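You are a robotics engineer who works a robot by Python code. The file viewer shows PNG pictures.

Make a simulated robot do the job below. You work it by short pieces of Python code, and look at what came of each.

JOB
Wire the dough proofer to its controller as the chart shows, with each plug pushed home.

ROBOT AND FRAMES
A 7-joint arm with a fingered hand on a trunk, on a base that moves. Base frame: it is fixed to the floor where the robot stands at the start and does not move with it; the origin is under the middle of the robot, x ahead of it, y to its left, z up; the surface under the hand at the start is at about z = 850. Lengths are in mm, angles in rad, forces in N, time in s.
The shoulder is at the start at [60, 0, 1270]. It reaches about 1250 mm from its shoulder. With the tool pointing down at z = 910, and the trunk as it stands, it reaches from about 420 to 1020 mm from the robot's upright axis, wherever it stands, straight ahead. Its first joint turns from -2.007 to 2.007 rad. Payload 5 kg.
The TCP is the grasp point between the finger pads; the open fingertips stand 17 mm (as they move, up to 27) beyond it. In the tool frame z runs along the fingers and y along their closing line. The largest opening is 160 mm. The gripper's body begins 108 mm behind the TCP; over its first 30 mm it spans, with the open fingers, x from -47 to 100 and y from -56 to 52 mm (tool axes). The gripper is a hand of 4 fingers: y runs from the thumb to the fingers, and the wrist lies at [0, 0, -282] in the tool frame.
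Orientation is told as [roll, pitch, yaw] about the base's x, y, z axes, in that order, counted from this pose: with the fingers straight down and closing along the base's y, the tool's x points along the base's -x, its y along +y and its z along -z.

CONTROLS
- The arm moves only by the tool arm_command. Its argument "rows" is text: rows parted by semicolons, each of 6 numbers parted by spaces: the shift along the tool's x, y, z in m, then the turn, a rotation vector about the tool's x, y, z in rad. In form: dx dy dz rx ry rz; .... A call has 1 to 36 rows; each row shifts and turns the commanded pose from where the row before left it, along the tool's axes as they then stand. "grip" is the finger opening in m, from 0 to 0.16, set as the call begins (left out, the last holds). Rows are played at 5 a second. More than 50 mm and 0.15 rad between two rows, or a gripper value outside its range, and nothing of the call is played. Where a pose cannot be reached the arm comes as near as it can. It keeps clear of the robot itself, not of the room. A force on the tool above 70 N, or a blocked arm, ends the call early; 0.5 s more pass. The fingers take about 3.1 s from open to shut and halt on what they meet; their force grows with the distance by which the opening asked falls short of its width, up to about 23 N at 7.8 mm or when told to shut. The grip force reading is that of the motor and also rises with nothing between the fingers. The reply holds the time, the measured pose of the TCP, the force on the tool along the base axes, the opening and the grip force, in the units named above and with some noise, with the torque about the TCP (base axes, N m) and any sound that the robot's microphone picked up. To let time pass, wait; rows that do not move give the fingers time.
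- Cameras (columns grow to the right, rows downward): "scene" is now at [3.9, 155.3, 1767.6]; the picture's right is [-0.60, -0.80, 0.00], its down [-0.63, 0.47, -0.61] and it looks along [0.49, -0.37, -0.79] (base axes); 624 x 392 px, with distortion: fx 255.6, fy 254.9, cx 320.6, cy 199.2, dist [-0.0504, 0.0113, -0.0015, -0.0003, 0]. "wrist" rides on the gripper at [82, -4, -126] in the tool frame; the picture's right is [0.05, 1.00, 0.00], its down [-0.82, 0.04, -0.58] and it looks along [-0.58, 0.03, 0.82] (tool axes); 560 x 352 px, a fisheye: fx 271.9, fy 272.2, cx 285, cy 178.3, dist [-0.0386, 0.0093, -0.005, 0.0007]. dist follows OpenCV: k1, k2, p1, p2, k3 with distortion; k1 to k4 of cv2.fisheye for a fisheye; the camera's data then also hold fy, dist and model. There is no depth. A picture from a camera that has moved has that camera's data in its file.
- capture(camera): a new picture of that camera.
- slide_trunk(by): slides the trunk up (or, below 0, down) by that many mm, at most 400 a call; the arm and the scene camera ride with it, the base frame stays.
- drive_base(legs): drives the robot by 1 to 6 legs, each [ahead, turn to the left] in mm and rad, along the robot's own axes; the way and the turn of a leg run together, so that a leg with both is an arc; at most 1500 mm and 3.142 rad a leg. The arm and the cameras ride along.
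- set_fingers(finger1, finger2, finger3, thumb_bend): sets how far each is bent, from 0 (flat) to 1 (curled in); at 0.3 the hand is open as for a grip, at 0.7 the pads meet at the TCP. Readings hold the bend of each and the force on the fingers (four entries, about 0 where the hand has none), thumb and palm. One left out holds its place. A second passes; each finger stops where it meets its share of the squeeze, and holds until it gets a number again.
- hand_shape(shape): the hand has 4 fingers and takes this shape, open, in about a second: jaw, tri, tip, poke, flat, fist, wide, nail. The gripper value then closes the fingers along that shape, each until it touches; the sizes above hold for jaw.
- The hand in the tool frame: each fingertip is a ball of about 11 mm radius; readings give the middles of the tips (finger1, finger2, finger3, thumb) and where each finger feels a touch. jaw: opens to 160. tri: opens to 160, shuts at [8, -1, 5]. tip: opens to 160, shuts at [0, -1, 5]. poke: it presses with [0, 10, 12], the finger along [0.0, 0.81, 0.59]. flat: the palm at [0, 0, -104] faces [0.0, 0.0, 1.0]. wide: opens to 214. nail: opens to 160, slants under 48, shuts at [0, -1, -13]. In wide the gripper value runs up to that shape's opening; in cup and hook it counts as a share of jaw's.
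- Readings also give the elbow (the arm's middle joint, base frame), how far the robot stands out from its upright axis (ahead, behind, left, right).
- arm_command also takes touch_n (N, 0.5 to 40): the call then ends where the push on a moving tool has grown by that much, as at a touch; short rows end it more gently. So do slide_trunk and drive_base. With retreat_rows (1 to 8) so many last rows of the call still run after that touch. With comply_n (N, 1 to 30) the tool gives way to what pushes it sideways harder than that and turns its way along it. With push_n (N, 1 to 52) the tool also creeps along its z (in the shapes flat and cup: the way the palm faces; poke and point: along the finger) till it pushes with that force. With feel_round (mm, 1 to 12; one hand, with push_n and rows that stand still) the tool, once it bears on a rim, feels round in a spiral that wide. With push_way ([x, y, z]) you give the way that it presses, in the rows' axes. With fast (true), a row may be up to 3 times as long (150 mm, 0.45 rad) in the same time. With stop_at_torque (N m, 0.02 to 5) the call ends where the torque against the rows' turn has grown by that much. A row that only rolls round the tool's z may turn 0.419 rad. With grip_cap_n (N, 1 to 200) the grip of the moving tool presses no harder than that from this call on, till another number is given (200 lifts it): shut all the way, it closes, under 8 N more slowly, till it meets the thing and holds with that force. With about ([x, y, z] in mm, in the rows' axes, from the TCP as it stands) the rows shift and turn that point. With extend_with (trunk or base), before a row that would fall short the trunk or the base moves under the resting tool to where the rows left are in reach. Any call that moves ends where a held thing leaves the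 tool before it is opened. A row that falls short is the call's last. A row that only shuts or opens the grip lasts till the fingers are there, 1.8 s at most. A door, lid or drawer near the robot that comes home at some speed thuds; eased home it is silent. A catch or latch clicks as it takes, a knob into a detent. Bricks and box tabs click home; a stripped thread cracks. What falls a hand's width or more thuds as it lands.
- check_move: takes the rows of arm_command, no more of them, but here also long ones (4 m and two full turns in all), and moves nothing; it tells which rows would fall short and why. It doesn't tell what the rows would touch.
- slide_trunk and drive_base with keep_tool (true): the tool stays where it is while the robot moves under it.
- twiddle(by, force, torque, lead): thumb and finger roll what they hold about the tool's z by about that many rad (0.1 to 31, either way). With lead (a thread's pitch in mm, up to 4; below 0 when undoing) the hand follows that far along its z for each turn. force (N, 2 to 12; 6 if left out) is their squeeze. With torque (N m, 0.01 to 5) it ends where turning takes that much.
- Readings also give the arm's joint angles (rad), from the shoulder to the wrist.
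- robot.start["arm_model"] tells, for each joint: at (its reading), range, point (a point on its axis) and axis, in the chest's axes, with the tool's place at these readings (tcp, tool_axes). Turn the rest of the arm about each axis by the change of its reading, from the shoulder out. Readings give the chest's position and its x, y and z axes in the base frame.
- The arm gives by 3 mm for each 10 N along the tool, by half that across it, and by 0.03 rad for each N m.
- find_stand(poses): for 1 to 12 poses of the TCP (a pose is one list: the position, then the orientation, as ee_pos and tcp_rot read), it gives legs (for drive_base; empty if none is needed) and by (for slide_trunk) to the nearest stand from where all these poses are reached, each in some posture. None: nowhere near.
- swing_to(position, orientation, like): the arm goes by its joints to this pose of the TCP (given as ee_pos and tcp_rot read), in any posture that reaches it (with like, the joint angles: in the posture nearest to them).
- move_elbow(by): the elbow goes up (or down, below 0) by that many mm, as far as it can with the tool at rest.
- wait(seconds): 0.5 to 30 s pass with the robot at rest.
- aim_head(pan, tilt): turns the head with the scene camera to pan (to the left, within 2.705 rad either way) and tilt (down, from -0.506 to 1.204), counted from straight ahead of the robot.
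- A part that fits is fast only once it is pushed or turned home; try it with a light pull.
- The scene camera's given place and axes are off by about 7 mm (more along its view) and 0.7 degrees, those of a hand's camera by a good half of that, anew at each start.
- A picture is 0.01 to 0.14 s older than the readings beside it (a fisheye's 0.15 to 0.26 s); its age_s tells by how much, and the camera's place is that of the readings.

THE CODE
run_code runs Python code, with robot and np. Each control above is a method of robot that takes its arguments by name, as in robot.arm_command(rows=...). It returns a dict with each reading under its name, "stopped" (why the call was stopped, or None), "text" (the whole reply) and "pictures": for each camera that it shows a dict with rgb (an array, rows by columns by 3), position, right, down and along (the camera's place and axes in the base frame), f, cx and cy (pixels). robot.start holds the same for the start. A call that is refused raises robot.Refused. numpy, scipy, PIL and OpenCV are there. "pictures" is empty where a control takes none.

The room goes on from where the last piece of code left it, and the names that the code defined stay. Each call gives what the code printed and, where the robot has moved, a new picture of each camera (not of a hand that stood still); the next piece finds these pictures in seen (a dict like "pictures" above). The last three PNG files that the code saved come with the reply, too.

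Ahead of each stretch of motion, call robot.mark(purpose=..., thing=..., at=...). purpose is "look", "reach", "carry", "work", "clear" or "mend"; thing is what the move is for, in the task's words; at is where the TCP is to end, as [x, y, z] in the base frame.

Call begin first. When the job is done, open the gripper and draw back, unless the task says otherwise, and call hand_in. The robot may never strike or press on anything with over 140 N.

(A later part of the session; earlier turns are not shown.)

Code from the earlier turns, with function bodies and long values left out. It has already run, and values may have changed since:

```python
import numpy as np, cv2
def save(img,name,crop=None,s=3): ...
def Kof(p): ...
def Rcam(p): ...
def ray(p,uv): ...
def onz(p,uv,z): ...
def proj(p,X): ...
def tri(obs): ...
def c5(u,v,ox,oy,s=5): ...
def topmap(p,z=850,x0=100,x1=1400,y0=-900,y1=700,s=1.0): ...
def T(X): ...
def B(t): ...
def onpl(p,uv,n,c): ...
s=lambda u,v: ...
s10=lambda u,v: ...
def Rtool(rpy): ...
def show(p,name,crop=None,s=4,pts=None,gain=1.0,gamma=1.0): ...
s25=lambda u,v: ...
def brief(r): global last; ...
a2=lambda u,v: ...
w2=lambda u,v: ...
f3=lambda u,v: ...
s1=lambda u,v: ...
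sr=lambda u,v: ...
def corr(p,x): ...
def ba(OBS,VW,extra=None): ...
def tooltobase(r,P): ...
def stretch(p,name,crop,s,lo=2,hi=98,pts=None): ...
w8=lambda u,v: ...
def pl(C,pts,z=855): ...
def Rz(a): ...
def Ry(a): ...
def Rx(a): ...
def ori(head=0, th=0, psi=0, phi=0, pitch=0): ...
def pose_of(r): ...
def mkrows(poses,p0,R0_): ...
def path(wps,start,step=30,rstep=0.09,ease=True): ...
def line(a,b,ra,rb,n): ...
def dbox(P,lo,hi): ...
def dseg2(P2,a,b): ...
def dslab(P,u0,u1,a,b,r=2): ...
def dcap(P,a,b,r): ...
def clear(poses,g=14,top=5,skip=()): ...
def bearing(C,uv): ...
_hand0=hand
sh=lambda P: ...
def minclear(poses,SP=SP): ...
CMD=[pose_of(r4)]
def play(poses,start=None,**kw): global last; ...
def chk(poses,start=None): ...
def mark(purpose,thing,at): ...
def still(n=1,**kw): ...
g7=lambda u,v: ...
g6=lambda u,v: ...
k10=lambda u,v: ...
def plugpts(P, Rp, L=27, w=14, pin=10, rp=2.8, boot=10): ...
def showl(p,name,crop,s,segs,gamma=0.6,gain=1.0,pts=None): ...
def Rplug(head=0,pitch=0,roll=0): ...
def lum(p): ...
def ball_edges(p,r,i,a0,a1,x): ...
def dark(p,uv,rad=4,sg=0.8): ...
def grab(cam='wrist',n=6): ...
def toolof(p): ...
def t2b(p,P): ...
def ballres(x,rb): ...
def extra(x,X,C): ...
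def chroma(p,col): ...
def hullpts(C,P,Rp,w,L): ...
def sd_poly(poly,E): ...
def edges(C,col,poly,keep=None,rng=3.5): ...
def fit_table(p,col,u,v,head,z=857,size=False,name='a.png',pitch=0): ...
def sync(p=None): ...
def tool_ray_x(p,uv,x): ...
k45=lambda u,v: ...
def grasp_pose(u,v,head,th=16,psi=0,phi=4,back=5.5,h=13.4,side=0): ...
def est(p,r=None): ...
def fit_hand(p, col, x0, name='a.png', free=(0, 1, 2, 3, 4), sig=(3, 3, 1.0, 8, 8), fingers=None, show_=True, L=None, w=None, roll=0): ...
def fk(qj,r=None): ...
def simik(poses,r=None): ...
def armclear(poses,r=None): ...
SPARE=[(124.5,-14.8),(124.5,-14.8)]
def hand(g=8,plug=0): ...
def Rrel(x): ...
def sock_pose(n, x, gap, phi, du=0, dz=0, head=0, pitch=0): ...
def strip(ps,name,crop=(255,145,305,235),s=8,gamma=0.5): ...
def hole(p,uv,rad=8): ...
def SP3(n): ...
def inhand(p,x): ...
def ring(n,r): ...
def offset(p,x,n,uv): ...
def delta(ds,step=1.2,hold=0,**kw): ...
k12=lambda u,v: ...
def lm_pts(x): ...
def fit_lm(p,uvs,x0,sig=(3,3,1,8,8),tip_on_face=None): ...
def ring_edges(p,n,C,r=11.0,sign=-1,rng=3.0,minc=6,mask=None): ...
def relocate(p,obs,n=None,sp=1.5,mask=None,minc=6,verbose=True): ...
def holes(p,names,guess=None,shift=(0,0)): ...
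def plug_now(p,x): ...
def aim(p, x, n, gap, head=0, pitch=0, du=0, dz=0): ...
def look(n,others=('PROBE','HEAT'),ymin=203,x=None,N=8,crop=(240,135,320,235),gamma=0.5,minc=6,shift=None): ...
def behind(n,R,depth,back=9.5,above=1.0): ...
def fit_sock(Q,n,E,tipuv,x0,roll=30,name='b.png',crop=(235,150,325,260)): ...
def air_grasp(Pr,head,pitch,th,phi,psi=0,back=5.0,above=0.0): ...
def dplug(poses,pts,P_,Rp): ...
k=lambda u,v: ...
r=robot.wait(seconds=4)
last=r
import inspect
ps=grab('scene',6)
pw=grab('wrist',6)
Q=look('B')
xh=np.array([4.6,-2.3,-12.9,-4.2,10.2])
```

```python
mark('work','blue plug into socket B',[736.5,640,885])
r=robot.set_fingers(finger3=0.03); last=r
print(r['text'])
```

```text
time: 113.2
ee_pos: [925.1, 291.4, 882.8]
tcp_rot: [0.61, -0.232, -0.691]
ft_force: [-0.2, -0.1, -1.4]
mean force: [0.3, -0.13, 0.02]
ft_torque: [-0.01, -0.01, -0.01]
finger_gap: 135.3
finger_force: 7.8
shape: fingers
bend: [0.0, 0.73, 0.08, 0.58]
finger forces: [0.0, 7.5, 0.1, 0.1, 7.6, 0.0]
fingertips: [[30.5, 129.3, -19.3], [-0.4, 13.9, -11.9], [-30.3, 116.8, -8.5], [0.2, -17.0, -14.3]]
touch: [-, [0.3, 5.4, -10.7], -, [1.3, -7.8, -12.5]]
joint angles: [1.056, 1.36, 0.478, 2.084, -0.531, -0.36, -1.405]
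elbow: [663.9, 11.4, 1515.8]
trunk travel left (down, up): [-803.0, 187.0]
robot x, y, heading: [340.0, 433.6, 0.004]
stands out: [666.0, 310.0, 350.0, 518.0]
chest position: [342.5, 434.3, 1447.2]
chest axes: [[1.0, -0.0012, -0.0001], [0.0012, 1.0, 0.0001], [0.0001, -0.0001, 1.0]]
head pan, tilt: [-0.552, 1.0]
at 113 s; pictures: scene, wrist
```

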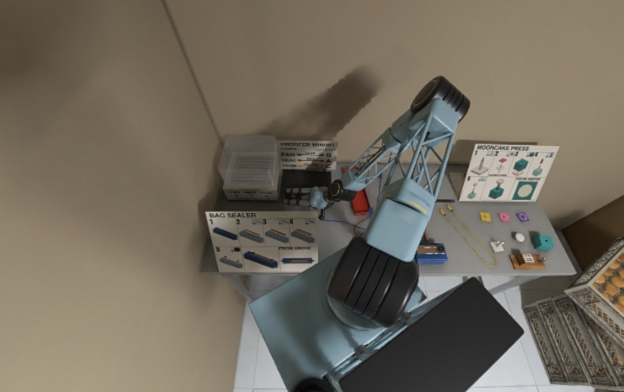

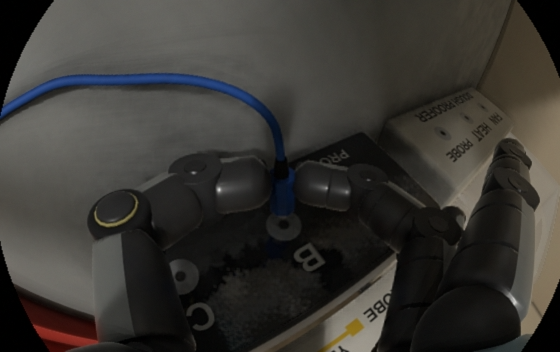

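```python
SPARE[:]=[(129,-19),(116.8,-8.5)]
for phi in (30,32,34,36,38):
    P=sock_pose('B',xh,0,phi)
    print(phi,clear([P],12,7),T(P[0]+P[1]@np.array([-30.1,116.8,-8.5])))
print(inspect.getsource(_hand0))
Q=look('B')
print(last['fingertips'], robot.capture(camera='wrist')['bend'])
```

```text
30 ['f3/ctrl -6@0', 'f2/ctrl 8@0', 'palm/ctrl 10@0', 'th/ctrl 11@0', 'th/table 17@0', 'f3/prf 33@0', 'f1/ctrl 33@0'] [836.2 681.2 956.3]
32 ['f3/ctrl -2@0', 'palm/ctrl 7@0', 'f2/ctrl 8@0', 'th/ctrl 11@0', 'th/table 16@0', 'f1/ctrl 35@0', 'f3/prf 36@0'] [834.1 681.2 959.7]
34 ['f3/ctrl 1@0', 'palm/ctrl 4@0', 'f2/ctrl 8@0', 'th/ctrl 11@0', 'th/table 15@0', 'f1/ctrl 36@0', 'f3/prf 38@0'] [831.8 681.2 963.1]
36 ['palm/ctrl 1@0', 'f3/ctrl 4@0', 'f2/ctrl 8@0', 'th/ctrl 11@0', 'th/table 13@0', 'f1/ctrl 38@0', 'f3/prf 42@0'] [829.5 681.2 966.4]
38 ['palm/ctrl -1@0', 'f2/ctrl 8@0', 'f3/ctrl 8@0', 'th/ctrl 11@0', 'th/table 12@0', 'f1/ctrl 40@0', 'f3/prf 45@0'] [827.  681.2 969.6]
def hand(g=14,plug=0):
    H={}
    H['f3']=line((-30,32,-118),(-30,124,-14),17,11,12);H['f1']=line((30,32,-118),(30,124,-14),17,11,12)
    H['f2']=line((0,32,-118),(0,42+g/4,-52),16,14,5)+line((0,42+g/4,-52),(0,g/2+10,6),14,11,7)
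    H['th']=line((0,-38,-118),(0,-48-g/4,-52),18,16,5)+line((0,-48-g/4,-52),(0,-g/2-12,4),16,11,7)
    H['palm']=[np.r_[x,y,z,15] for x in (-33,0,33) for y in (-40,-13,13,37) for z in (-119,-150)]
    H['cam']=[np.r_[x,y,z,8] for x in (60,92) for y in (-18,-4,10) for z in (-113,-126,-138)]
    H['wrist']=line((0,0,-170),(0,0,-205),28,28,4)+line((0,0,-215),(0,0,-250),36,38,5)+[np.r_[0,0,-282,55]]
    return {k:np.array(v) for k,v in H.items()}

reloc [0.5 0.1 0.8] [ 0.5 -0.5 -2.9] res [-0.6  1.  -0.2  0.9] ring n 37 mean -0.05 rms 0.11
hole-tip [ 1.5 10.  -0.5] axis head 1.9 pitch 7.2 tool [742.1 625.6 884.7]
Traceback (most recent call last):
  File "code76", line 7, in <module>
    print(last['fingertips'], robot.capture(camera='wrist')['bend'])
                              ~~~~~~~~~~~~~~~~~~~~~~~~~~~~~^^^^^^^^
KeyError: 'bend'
at 113 s; pictures: a.png
```

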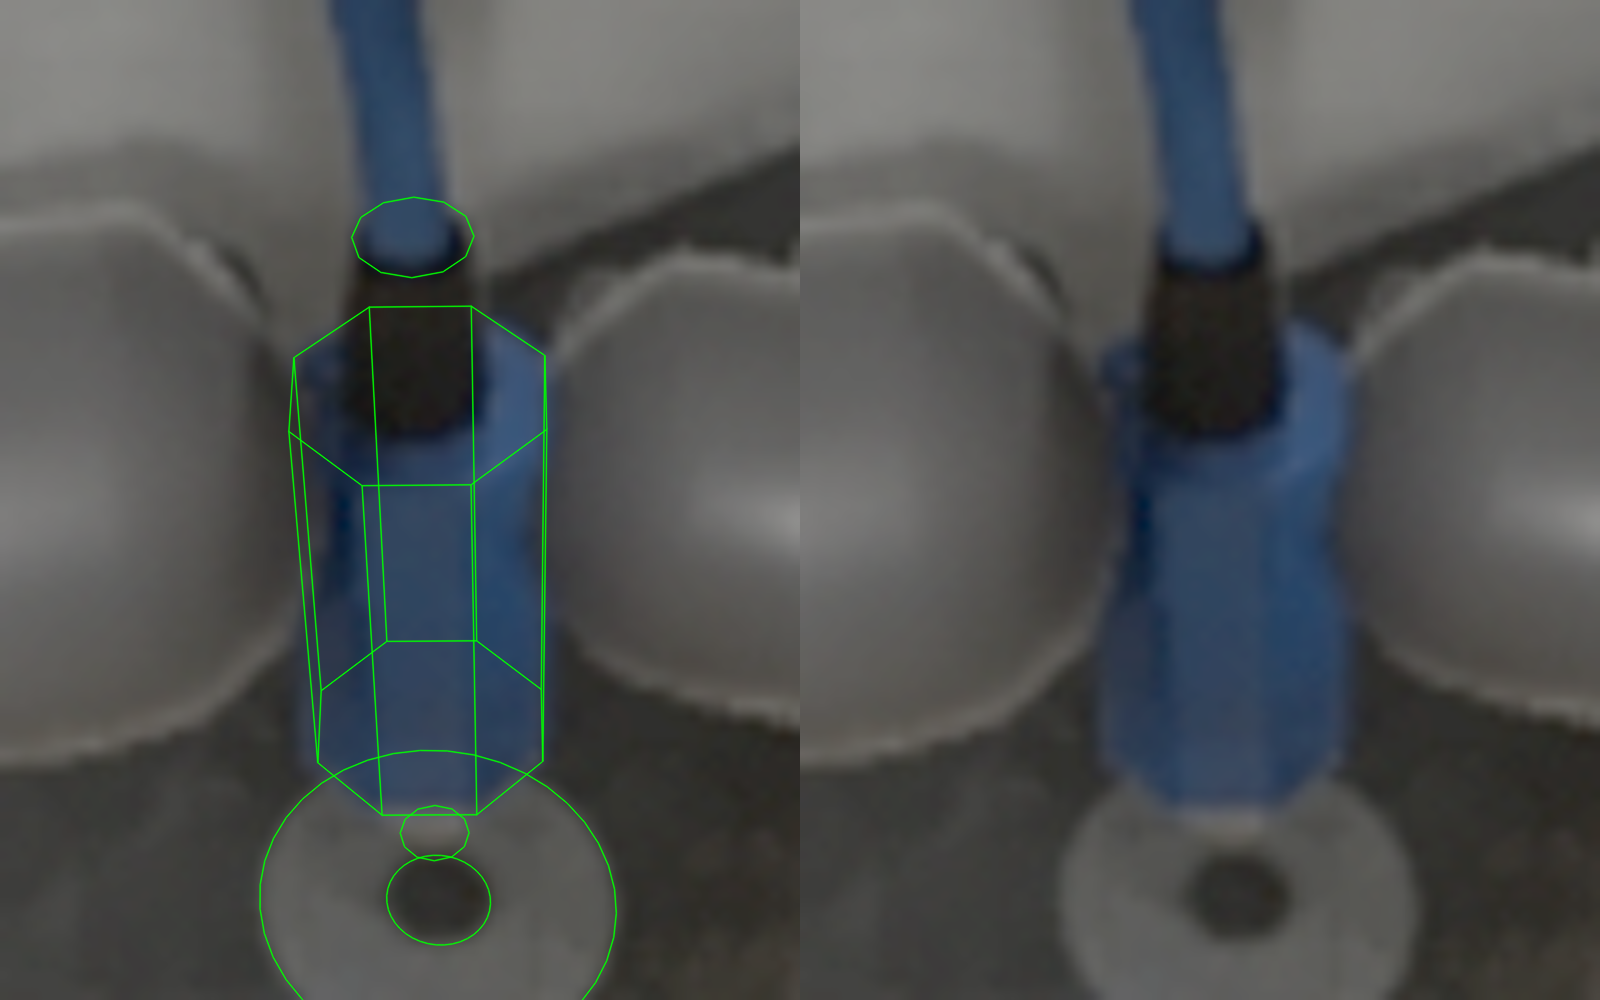

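```python
CMD[0]=toolof(Q)
P=sock_pose('B',xh,11.5,36,pitch=1.5)
mid=sock_pose('B',xh,18,36.5,pitch=4)
pp=path([mid,P],CMD[0],step=4,rstep=0.03)
print(len(pp),clear(pp,12,5))
play(pp+[pp[-1]]*2,touch_n=3)
Q=look('B')
```

```text
7 ['f3/ctrl 5@6', 'th/table 10@3', 'palm/ctrl 11@6', 'f2/ctrl 20@6', 'th/ctrl 22@6']
t 115.2 stop None | T [743.7 633.9 885.5] err [-1.2  0.6 -1.8] [-0.1  0.3  0.2] | F [-0.8 -0.2 -0.7] M [-15.2 -61.4  20. ] gap 135.3 gf 8.1 [0.0, 7.6, 0.1, 0.1, 7.7, 0.0] {'touch': [None, [0.0, 6.2, -11.7], None, [1.6, -8.7, -12.1]]}
reloc [ 1.4 -0.5  1.3] [ 0.8 -1.3 -2.9] res [-0.2  1.2 -0.   0.9] ring n 36 mean -0.00 rms 0.33
hole-tip [-0.2  2.4  1. ] axis head -0.1 pitch 1.5 tool [745.3 632.4 886.4]
at 115 s; pictures: scene, wrist, a.png
```

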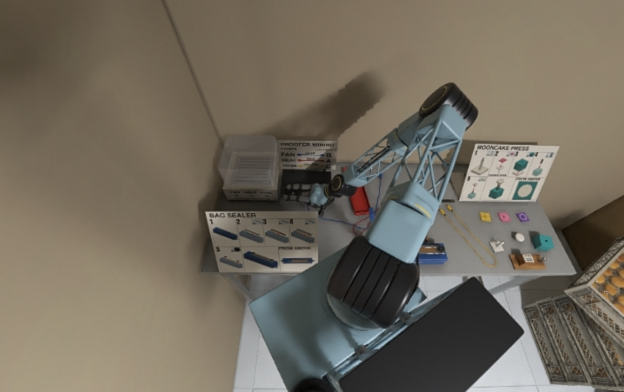

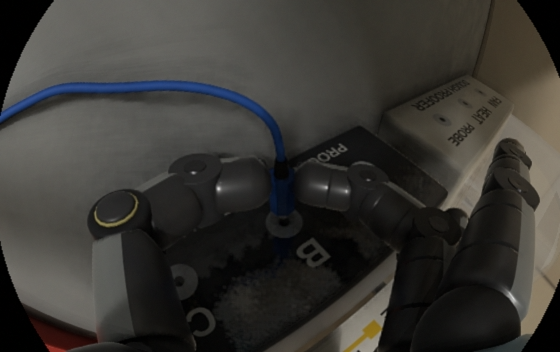

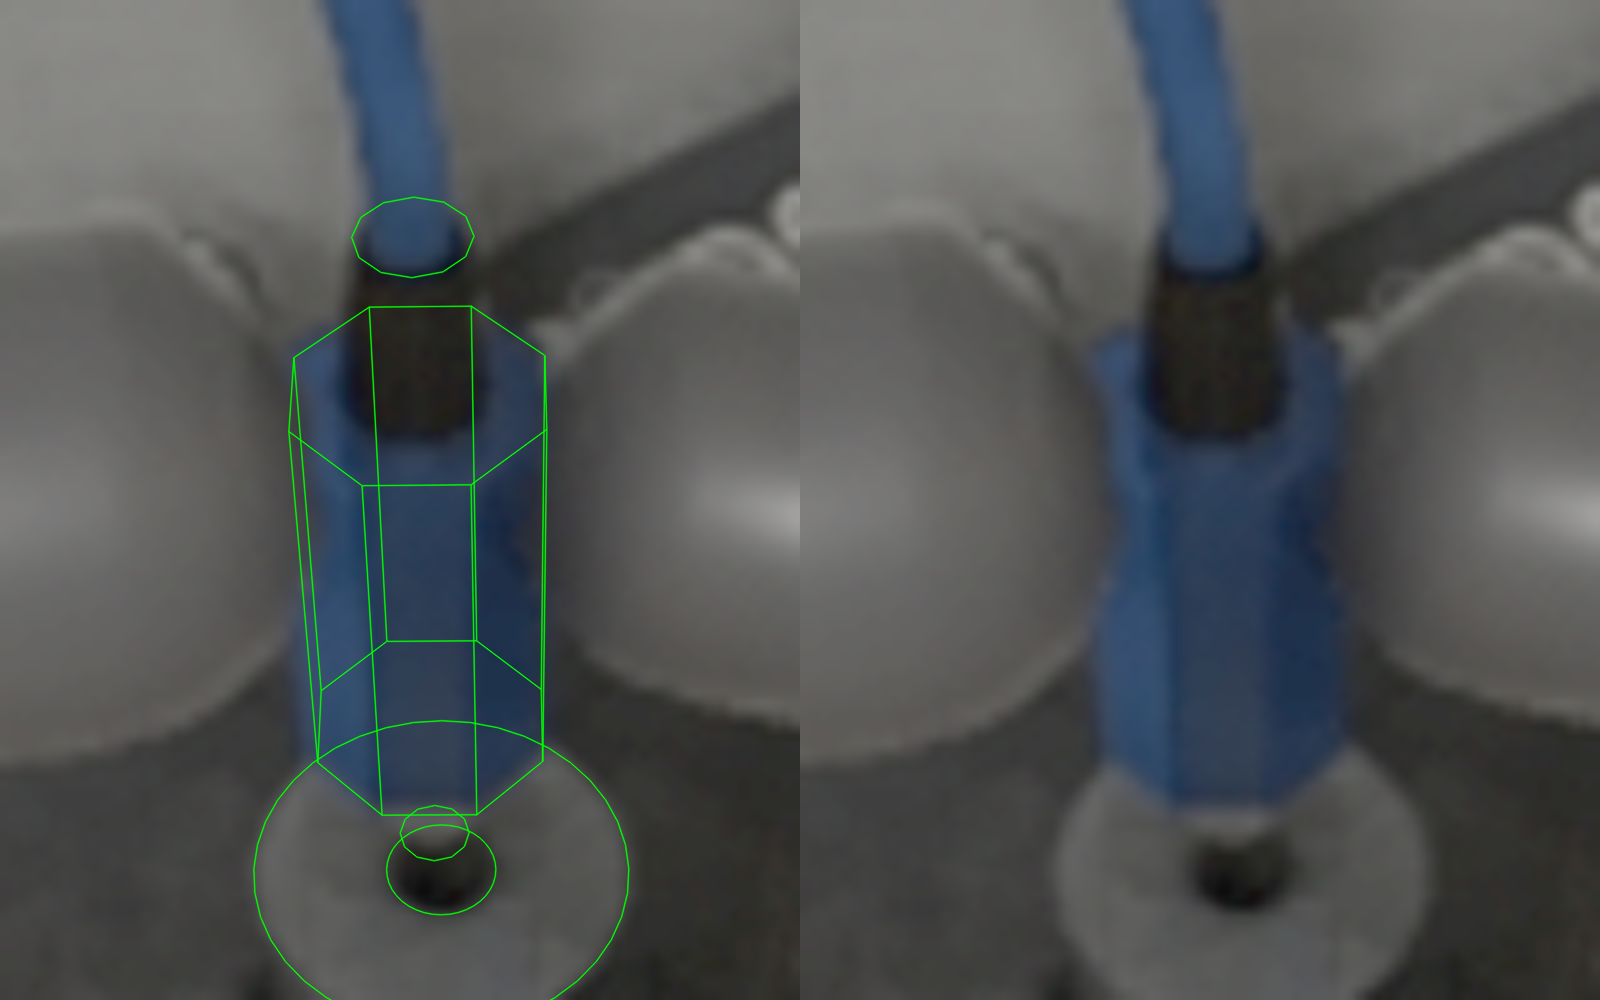

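```python
r=delta([[-0.1,1.2,0.9],[-0.1,3,0.9],[-0.1,7.5,0.9]],step=1.2,hold=2,touch_n=3)
print(r['mean force'] if 'mean force' in r else '', r['bend'])
Q=look('B',ymin=212)
```

```text
t 117.4 stop stopped in row 8: the force on the tool changed by as much as was asked; the commanded pose now lies on the row's line, as far along as the tool got | T [743.8 639.  887.2] err [-1.1 -1.8 -1. ] [-0.1  0.3  0.2] | F [-0.7 -1.2  0.7] M [  6.2 -27.6   0. ] gap 135.3 gf 7.1 [0.1, 7.4, 0.0, 0.2, 7.3, 0.0] {'touch': [None, [-0.6, 6.4, -10.9], None, [1.2, -7.9, -12.9]]}
 [0.0, 0.73, 0.08, 0.58]
reloc [1.8 0.1 1.8] [ 0.9 -1.1 -1.1] res [0.1 0.5 0.  0.5] ring n 23 mean -0.03 rms 0.13
hole-tip [-0.5 -4.8 -0.4] axis head -0.0 pitch 1.6 tool [745.5 639.6 887.7]
at 117 s; pictures: scene, wrist, a.png
```

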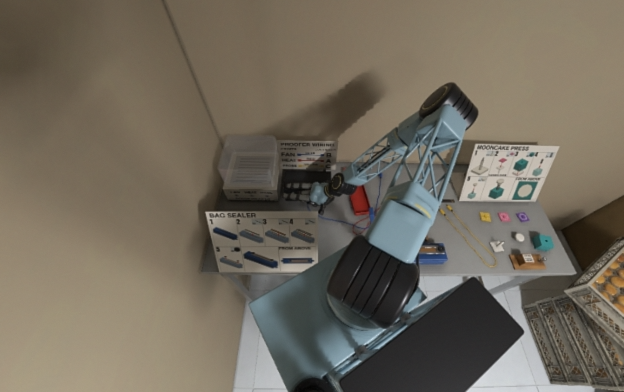

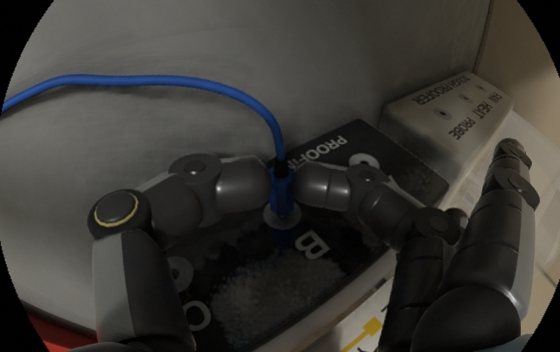

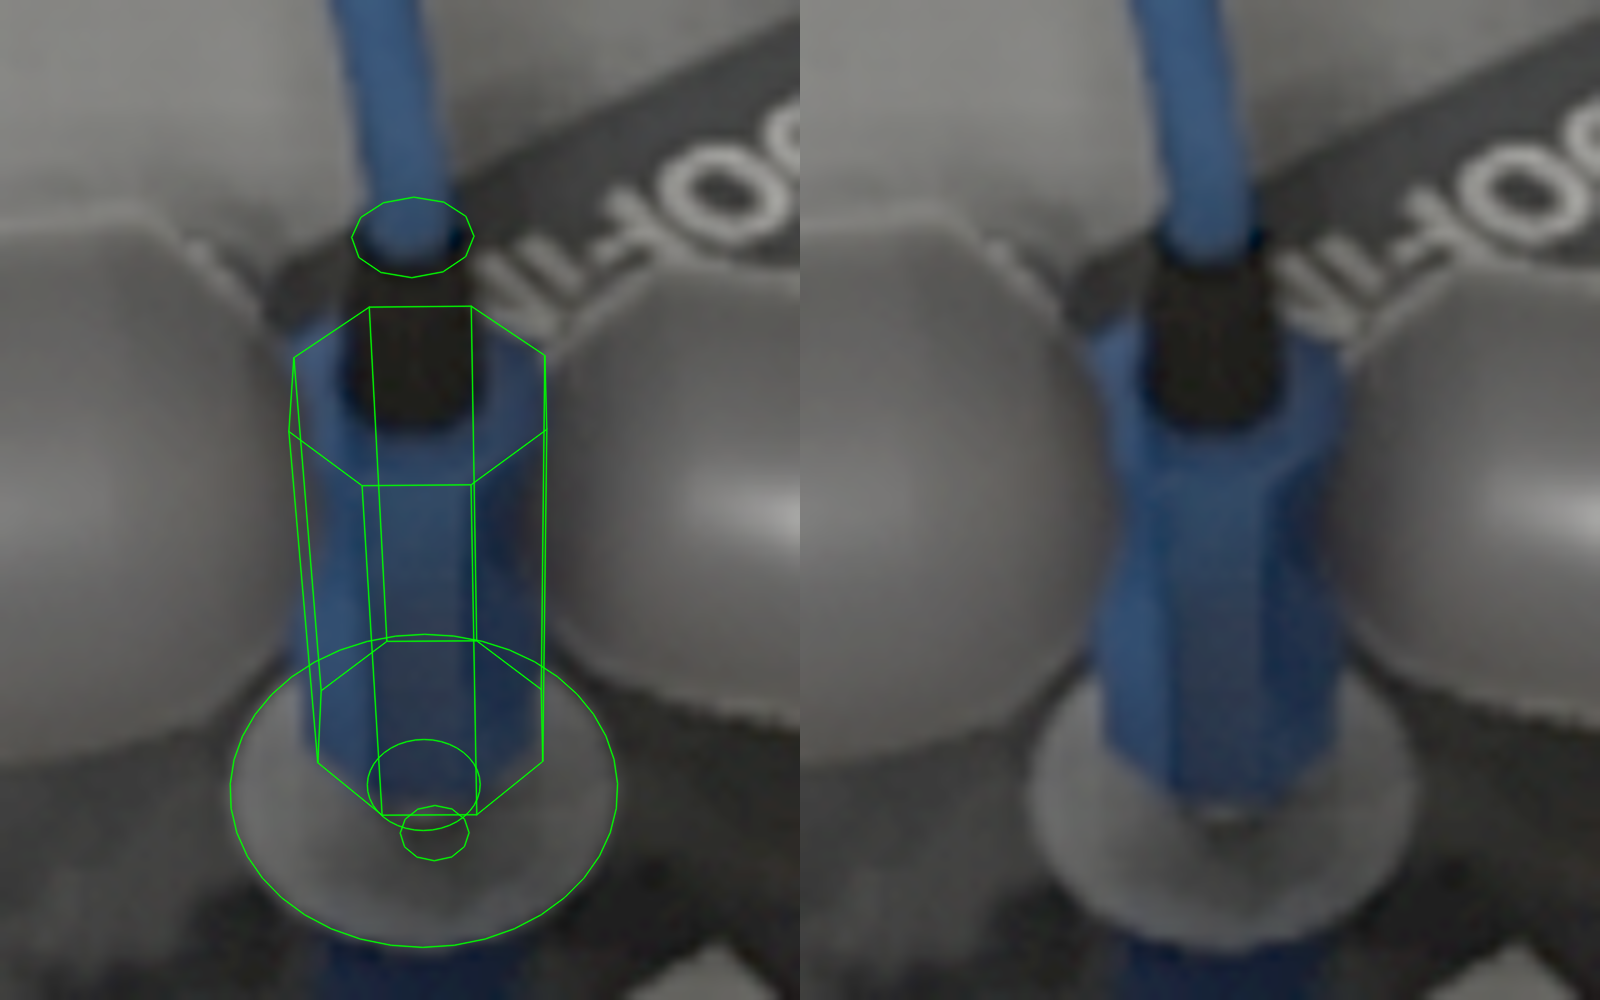

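```python
r=delta([[0,3.5,0]],step=1.2,hold=3,touch_n=12)
print(r.get('mean force'),T(r['mean force']) if 'mean force' in r else '', r['bend'],r['fingertips']); print([l for l in r['text'].split('\n') if 'sound' in l or 'click' in l])
Q=look('B',ymin=212)
```

```text
t 118.8 stop None | T [743.8 639.8 887.3] err [ 0.  -2.7  0.1] [ 0.  0. -0.] | F [-0.2 -5.6 -0.5] M [-56.1  23.6 -10. ] gap 135.3 gf 7.4 [0.0, 7.5, 0.0, 0.0, 7.7, 0.1] {'touch': [None, [0.1, 5.7, -11.7], None, [0.9, -8.1, -13.8]]}
[-4.56, 2.65, 0.09] [-0.2 -5.3  0.1] [0.0, 0.73, 0.08, 0.58] [[30.5, 129.3, -19.3], [-0.4, 13.9, -11.9], [-29.9, 118.0, -9.3], [0.2, -17.0, -14.3]]
[]
reloc [3.  0.6 1.2] [ 1.2 -1.2 -1.2] res [0.  0.7 0.1 0.5] ring n 22 mean -0.02 rms 0.13
hole-tip [-0.5 -6.  -0.6] axis head -0.1 pitch 1.6 tool [745.5 640.8 887.8]
at 119 s; pictures: scene, wrist, a.png
```

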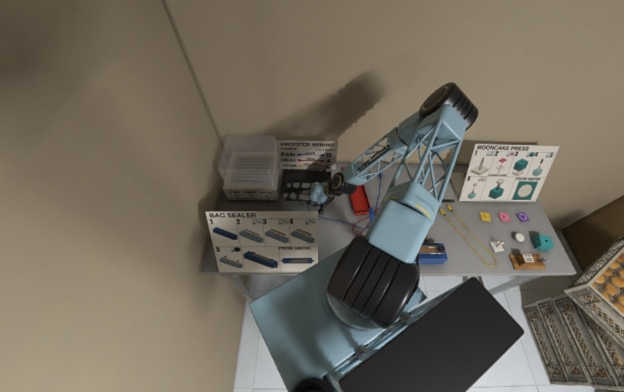

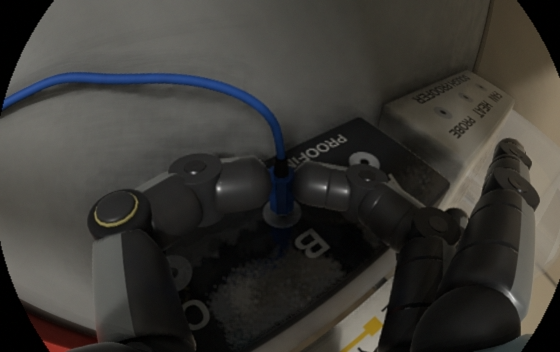

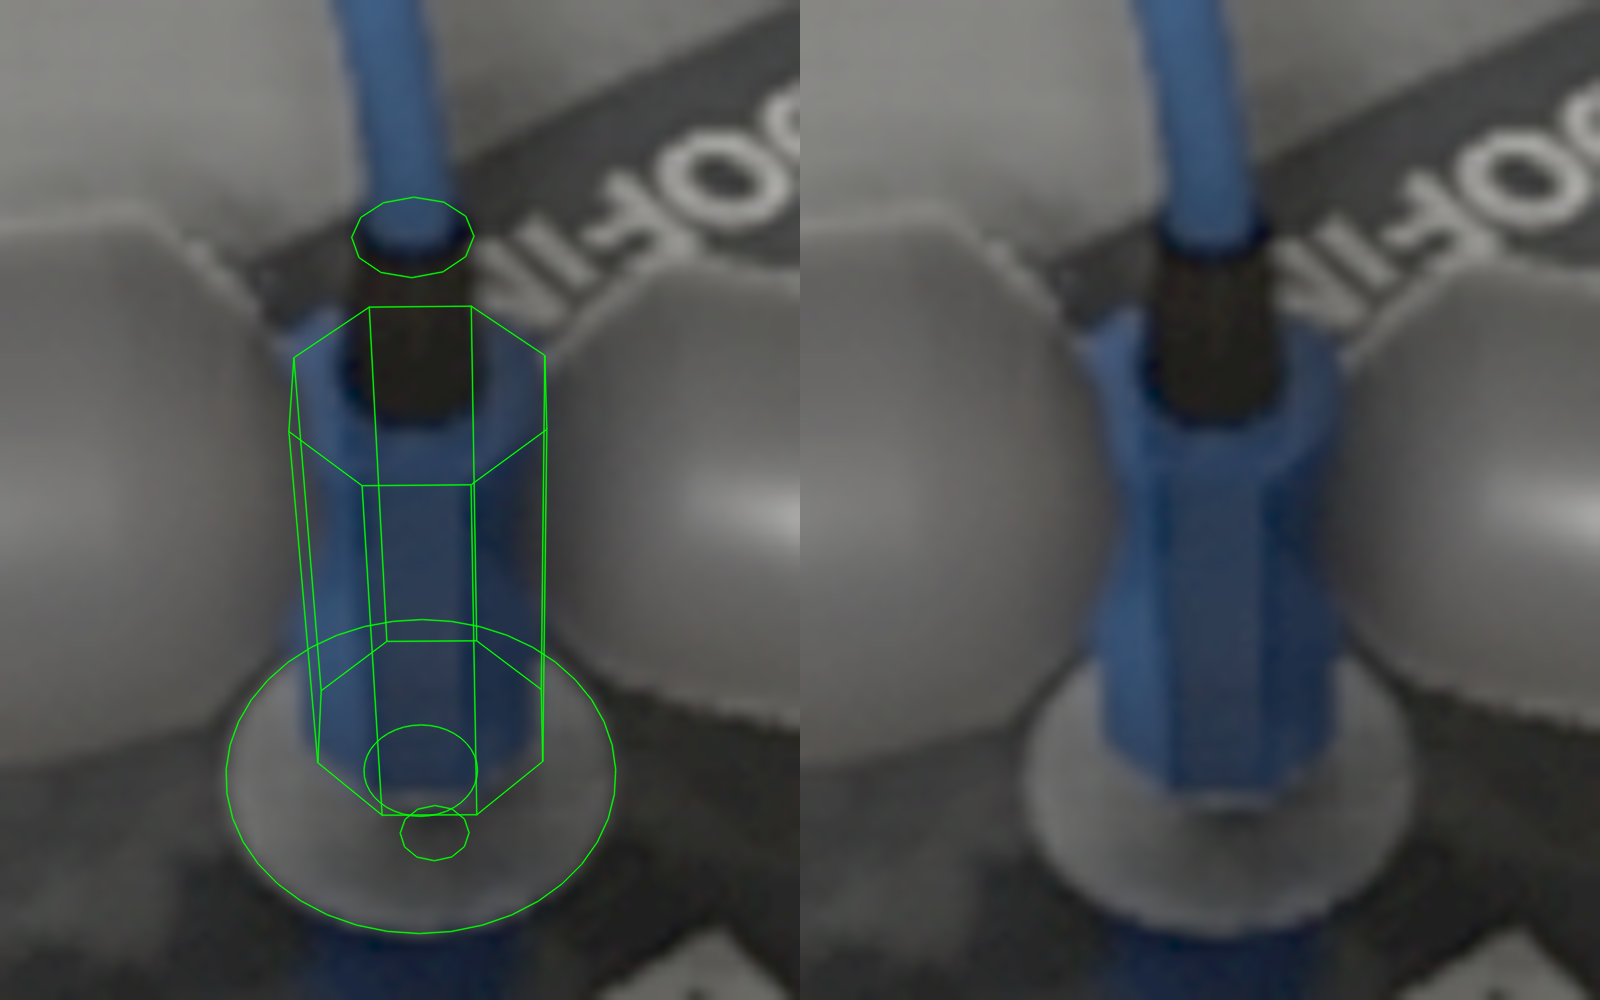

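```python
def rep(r):
    print('meanF',T(r['mean force']) if 'mean force' in r else None,'bend',r.get('bend'),'tips',r['fingertips'][1],r['fingertips'][3],[l for l in r['text'].split('\n') if 'sound' in l or 'click' in l or 'heard' in l])
r=delta([[0,3.5,0]],step=1.2,hold=3,touch_n=12);rep(r)
Q=look('B',ymin=212)
```

```text
t 120.2 stop None | T [743.5 642.2 886.2] err [-0.2 -3.8 -1. ] [0. 0. 0.] | F [-0.4 -8.6  1.4] M [-125.     8.1  -40. ] gap 135.3 gf 7.8 [0.0, 7.7, 0.0, 0.1, 7.5, 0.1] {'touch': [None, [0.6, 5.7, -12.8], None, [1.1, -7.9, -13.1]]}
meanF [-0.2 -8.5  0.7] bend [0.0, 0.73, 0.08, 0.58] tips [-0.5, 13.2, -12.2] [0.2, -17.0, -14.3] []
reloc [1.3 1.9 0.8] [ 2.  -1.6 -1.9] res [-0.1  0.6  0.6  0.9] ring n 20 mean -0.00 rms 0.13
hole-tip [-0.8 -8.2 -0.4] axis head 0.0 pitch 1.6 tool [745.8 643.  887.7]
at 120 s; pictures: scene, wrist, a.png
```

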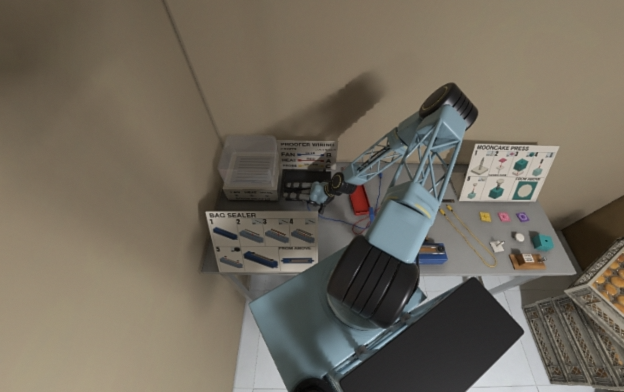

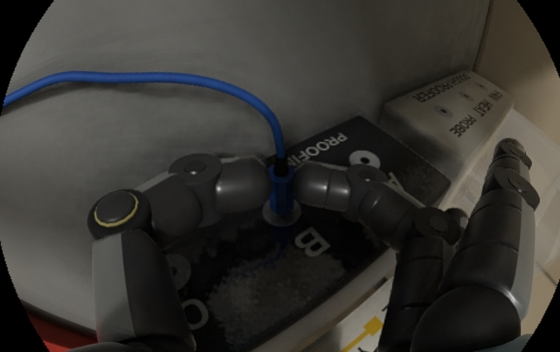

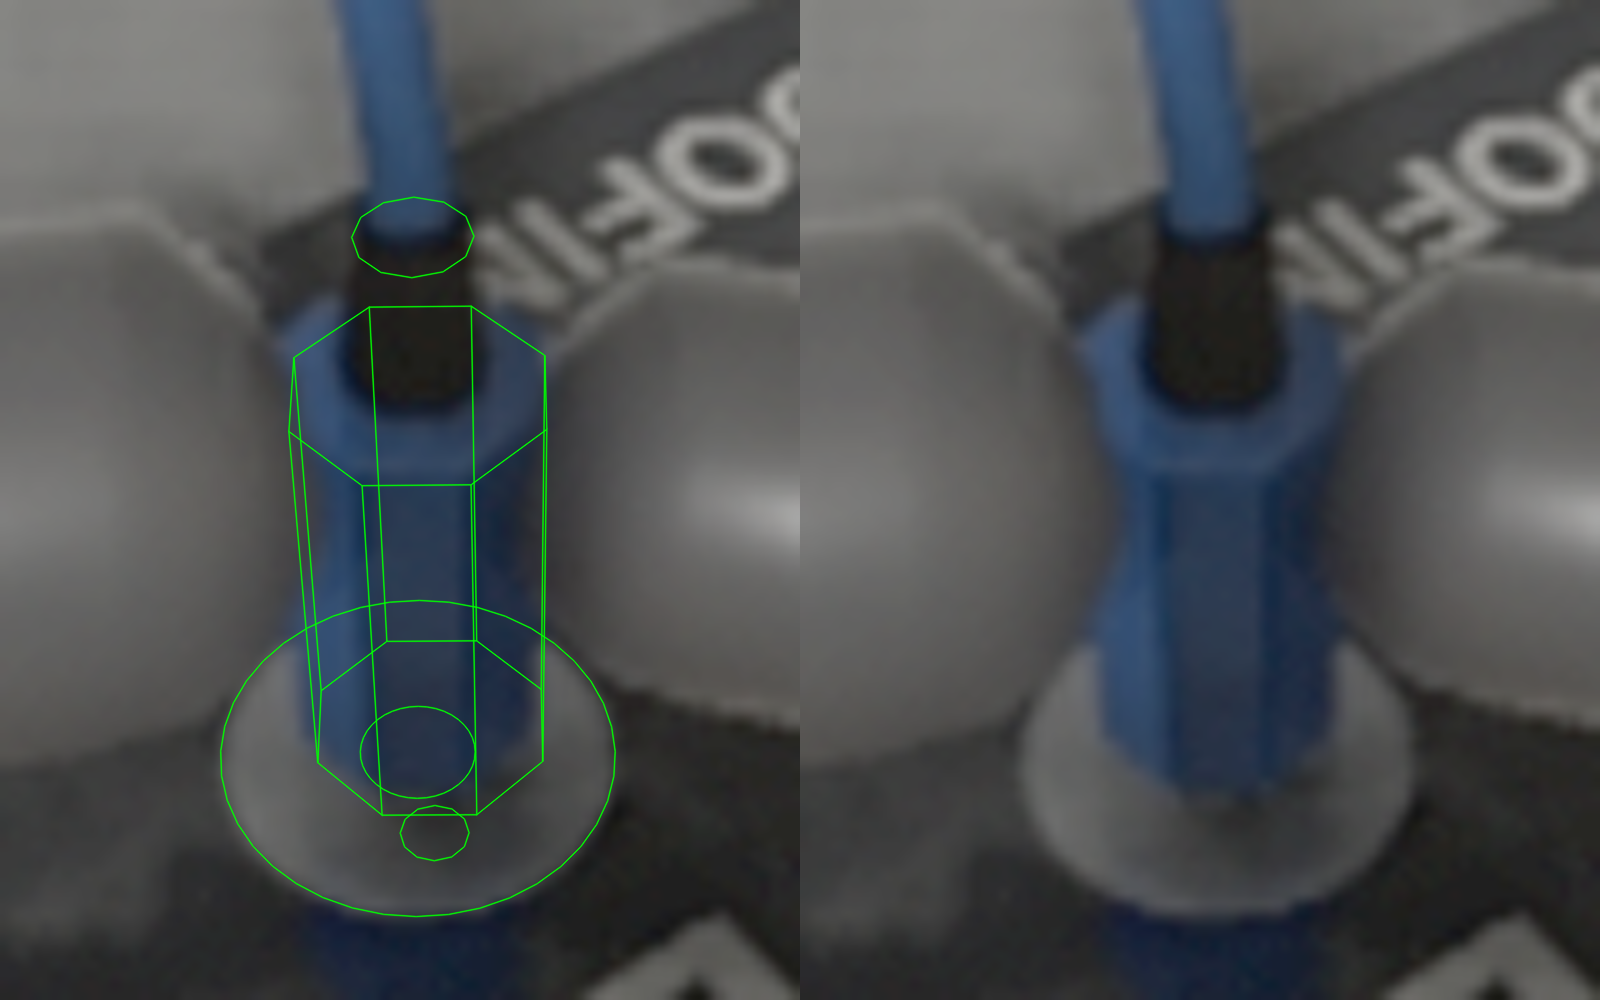

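```python
r=delta([[0,4.5,0]],step=1.2,hold=3,touch_n=12);rep(r)
Q=look('B',ymin=212)
```

```text
t 121.8 stop None | T [745.1 646.6 888.2] err [ 1.3 -3.9  1. ] [ 0. -0.  0.] | F [-1.2 -8.3  0.4] M [-69.9  20.5 -70. ] gap 135.3 gf 7.7 [0.0, 7.5, 0.1, 0.0, 8.0, 0.0] {'touch': [None, [0.5, 5.0, -11.2], None, [0.7, -8.3, -11.8]]}
meanF [-1.1 -9.1  0.8] bend [0.0, 0.73, 0.08, 0.58] tips [-0.5, 13.2, -12.2] [0.2, -17.0, -14.3] []
reloc [1.5 0.5 0.1] [ 2.7 -1.4 -1.3] res [0.2 0.8 0.4 0.7] ring n 14 mean 0.01 rms 0.07
hole-tip [ -0.8 -12.2  -1.8] axis head -0.1 pitch 1.4 tool [745.8 646.9 889.2]
at 122 s; pictures: scene, wrist, a.png
```

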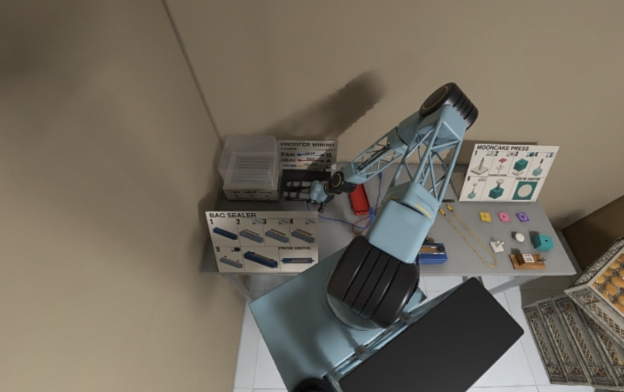

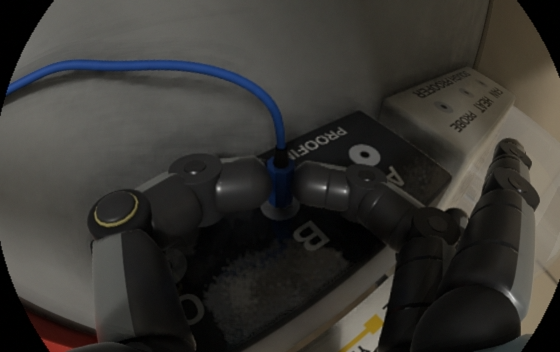

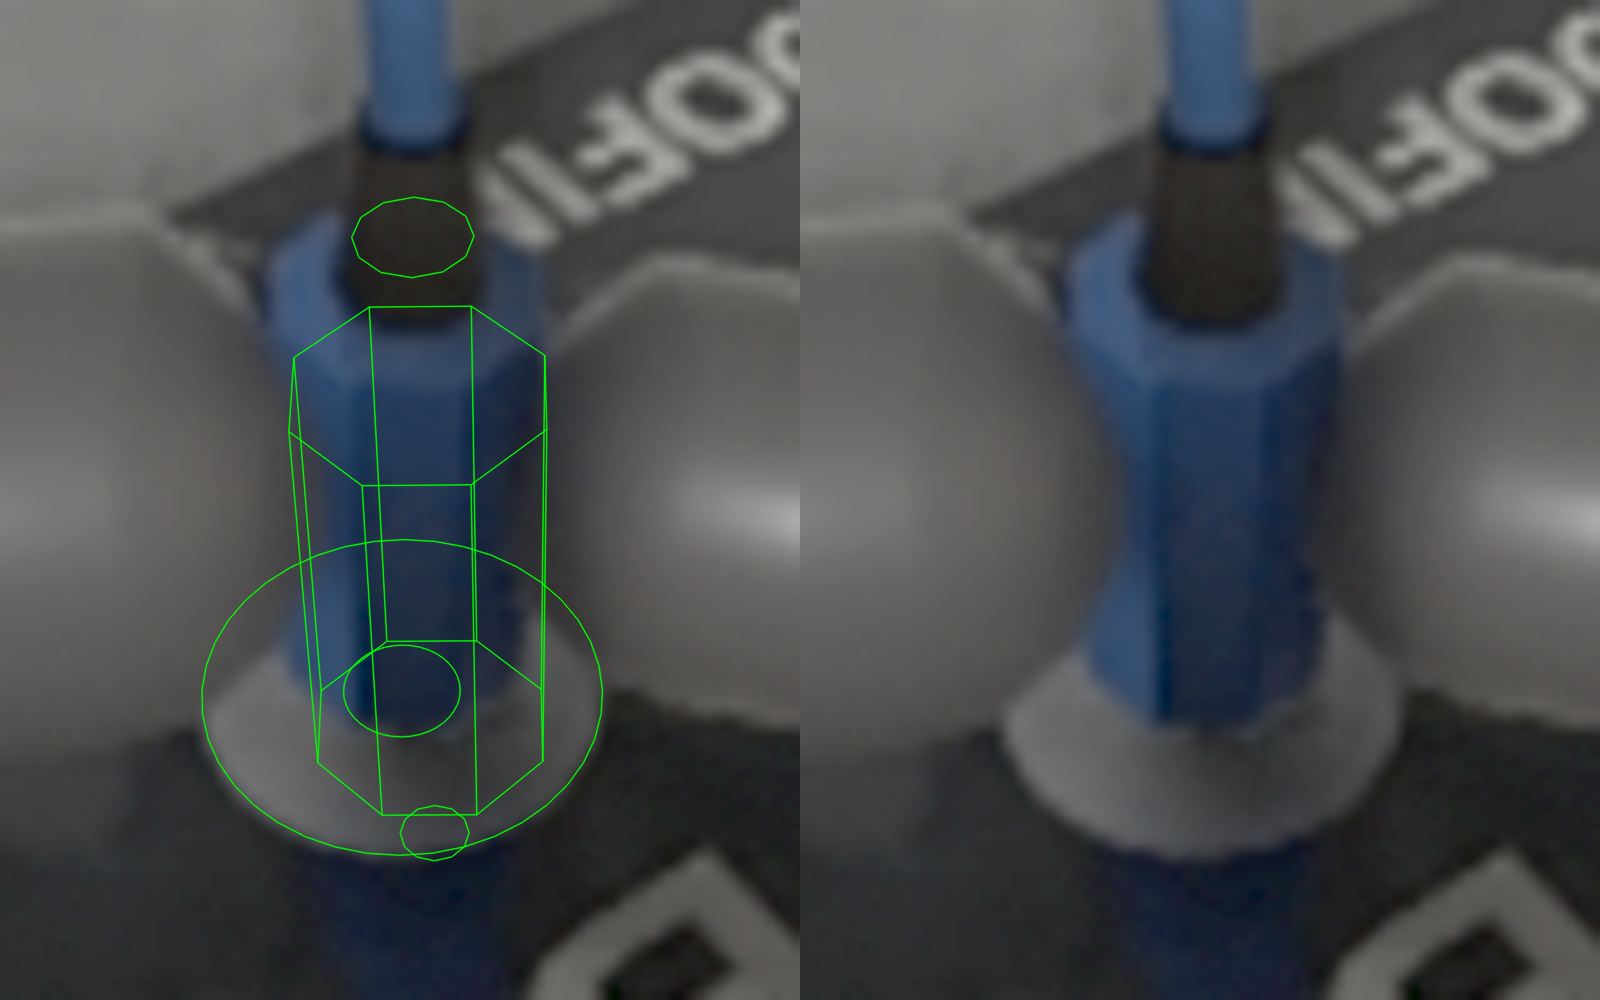

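```python
r=delta([[0,-3,0]],step=1.6,hold=2,grip_cap_n=200);rep(r)
r=robot.set_fingers(finger2=0.9,thumb_bend=0.75); brief(r); print(r['finger forces'],r['touch']); rep(r)
Q=look('B',ymin=205)
```

```text
t 122.6 stop None | T [743.2 646.2 888.1] err [-0.5 -1.3  0.9] [-0.1 -0.   0. ] | F [ 0.9 -2.3  0.7] M [-113.5  -11.1  -30. ] gap 132.1 gf 7.4 [0.0, 7.8, 0.1, 0.0, 6.8, 0.1] {'touch': [None, [-0.4, 5.5, -10.5], None, [0.7, -7.3, -12.0]]}
meanF [ 0.8 -2.1  0.7] bend [0.01, 0.73, 0.03, 0.58] tips [-0.5, 13.2, -12.2] [0.2, -17.0, -14.3] []
t 123.5 stop None | T [740.1 644.9 890.3] rpy [0.638, -0.127, -0.728] | F(T) [-5.8 -6.2  5.4] M [-0.02, -0.06, -0.02] gap 129.3 gf 9.8
[0.0, 8.8, 0.1, 0.0, 10.9, 0.0] [None, [0.2, 6.5, -4.4], None, [0.9, -5.9, -5.1]]
meanF [-3.2 -4.2  3.8] bend [0.0, 0.72, 0.03, 0.63] tips [0.8, 14.9, -7.0] [0.0, -15.6, -7.6] []
reloc [ 1.3  0.8 -0. ] [ 1.7 -1.1 -1.3] res [-0.1  0.5  0.5  0.8] ring n 19 mean 0.00 rms 0.11
hole-tip [  2.7 -11.   -2.4] axis head -0.1 pitch 1.5 tool [742.3 645.8 889.7]
at 124 s; pictures: scene, wrist, a.png
```

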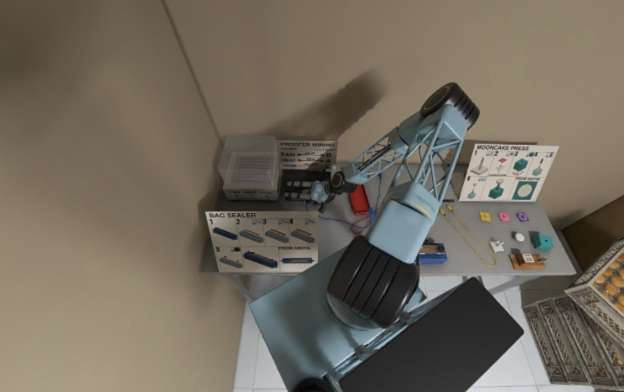

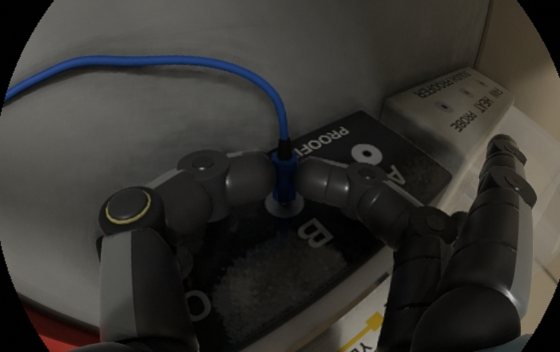

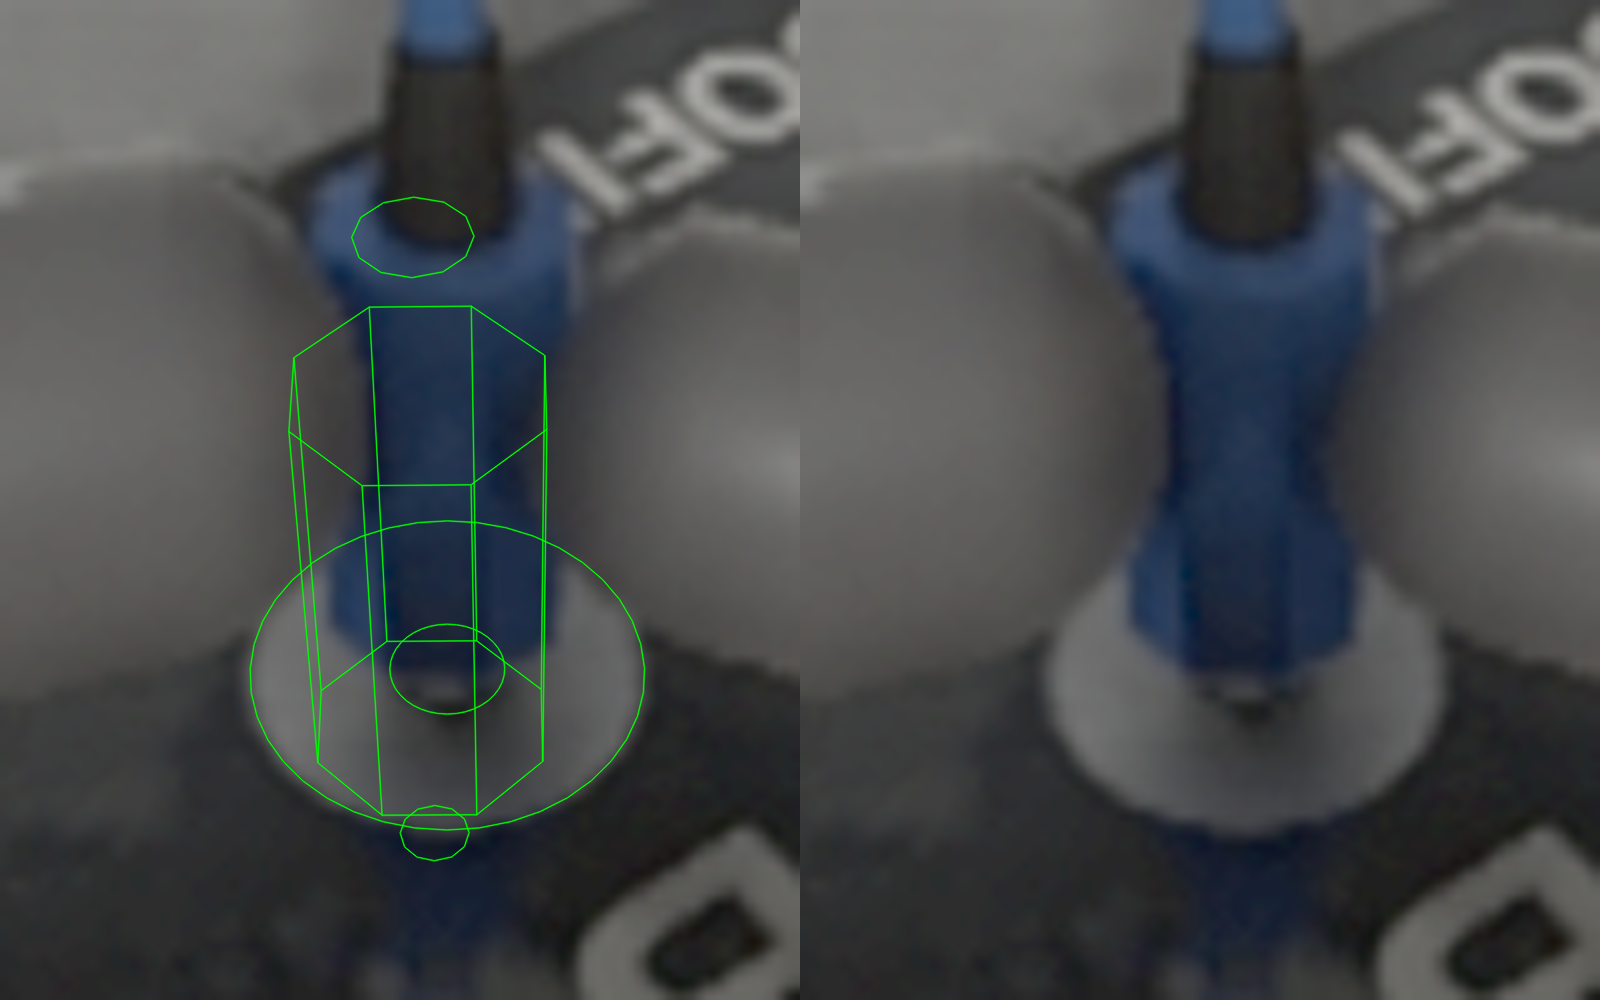

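```python
r=delta([[-5.2,-2.8,4.6]],step=2.5,hold=3);rep(r)
Q=look('B',ymin=205)
```

```text
t 125.2 stop None | T [736.8 642.5 894.7] err [-1.7 -2.3  2.9] [ 0.2 -0.1 -0.3] | F [-3.3 -1.6  2.9] M [-13.8  -3.1  20. ] gap 130.7 gf 7.1 [0.0, 6.1, 0.0, 0.0, 7.7, 0.0] {'touch': [None, [-0.2, 7.1, 0.2], None, [1.5, -5.4, 0.2]]}
meanF [-1.2 -0.9  1.1] bend [0.0, 0.71, 0.03, 0.65] tips [0.0, 14.1, -3.3] [-0.1, -15.0, -3.4] []
reloc [1.1 1.2 0.5] [ 0.8 -0.8 -0.9] res [-0.3  0.2  0.5  0.5] ring n 13 mean -0.00 rms 0.16
hole-tip [ 5.  -9.6 -7. ] axis head -0.0 pitch 1.5 tool [740.  644.4 894.3]
at 125 s; pictures: scene, wrist, a.png
```

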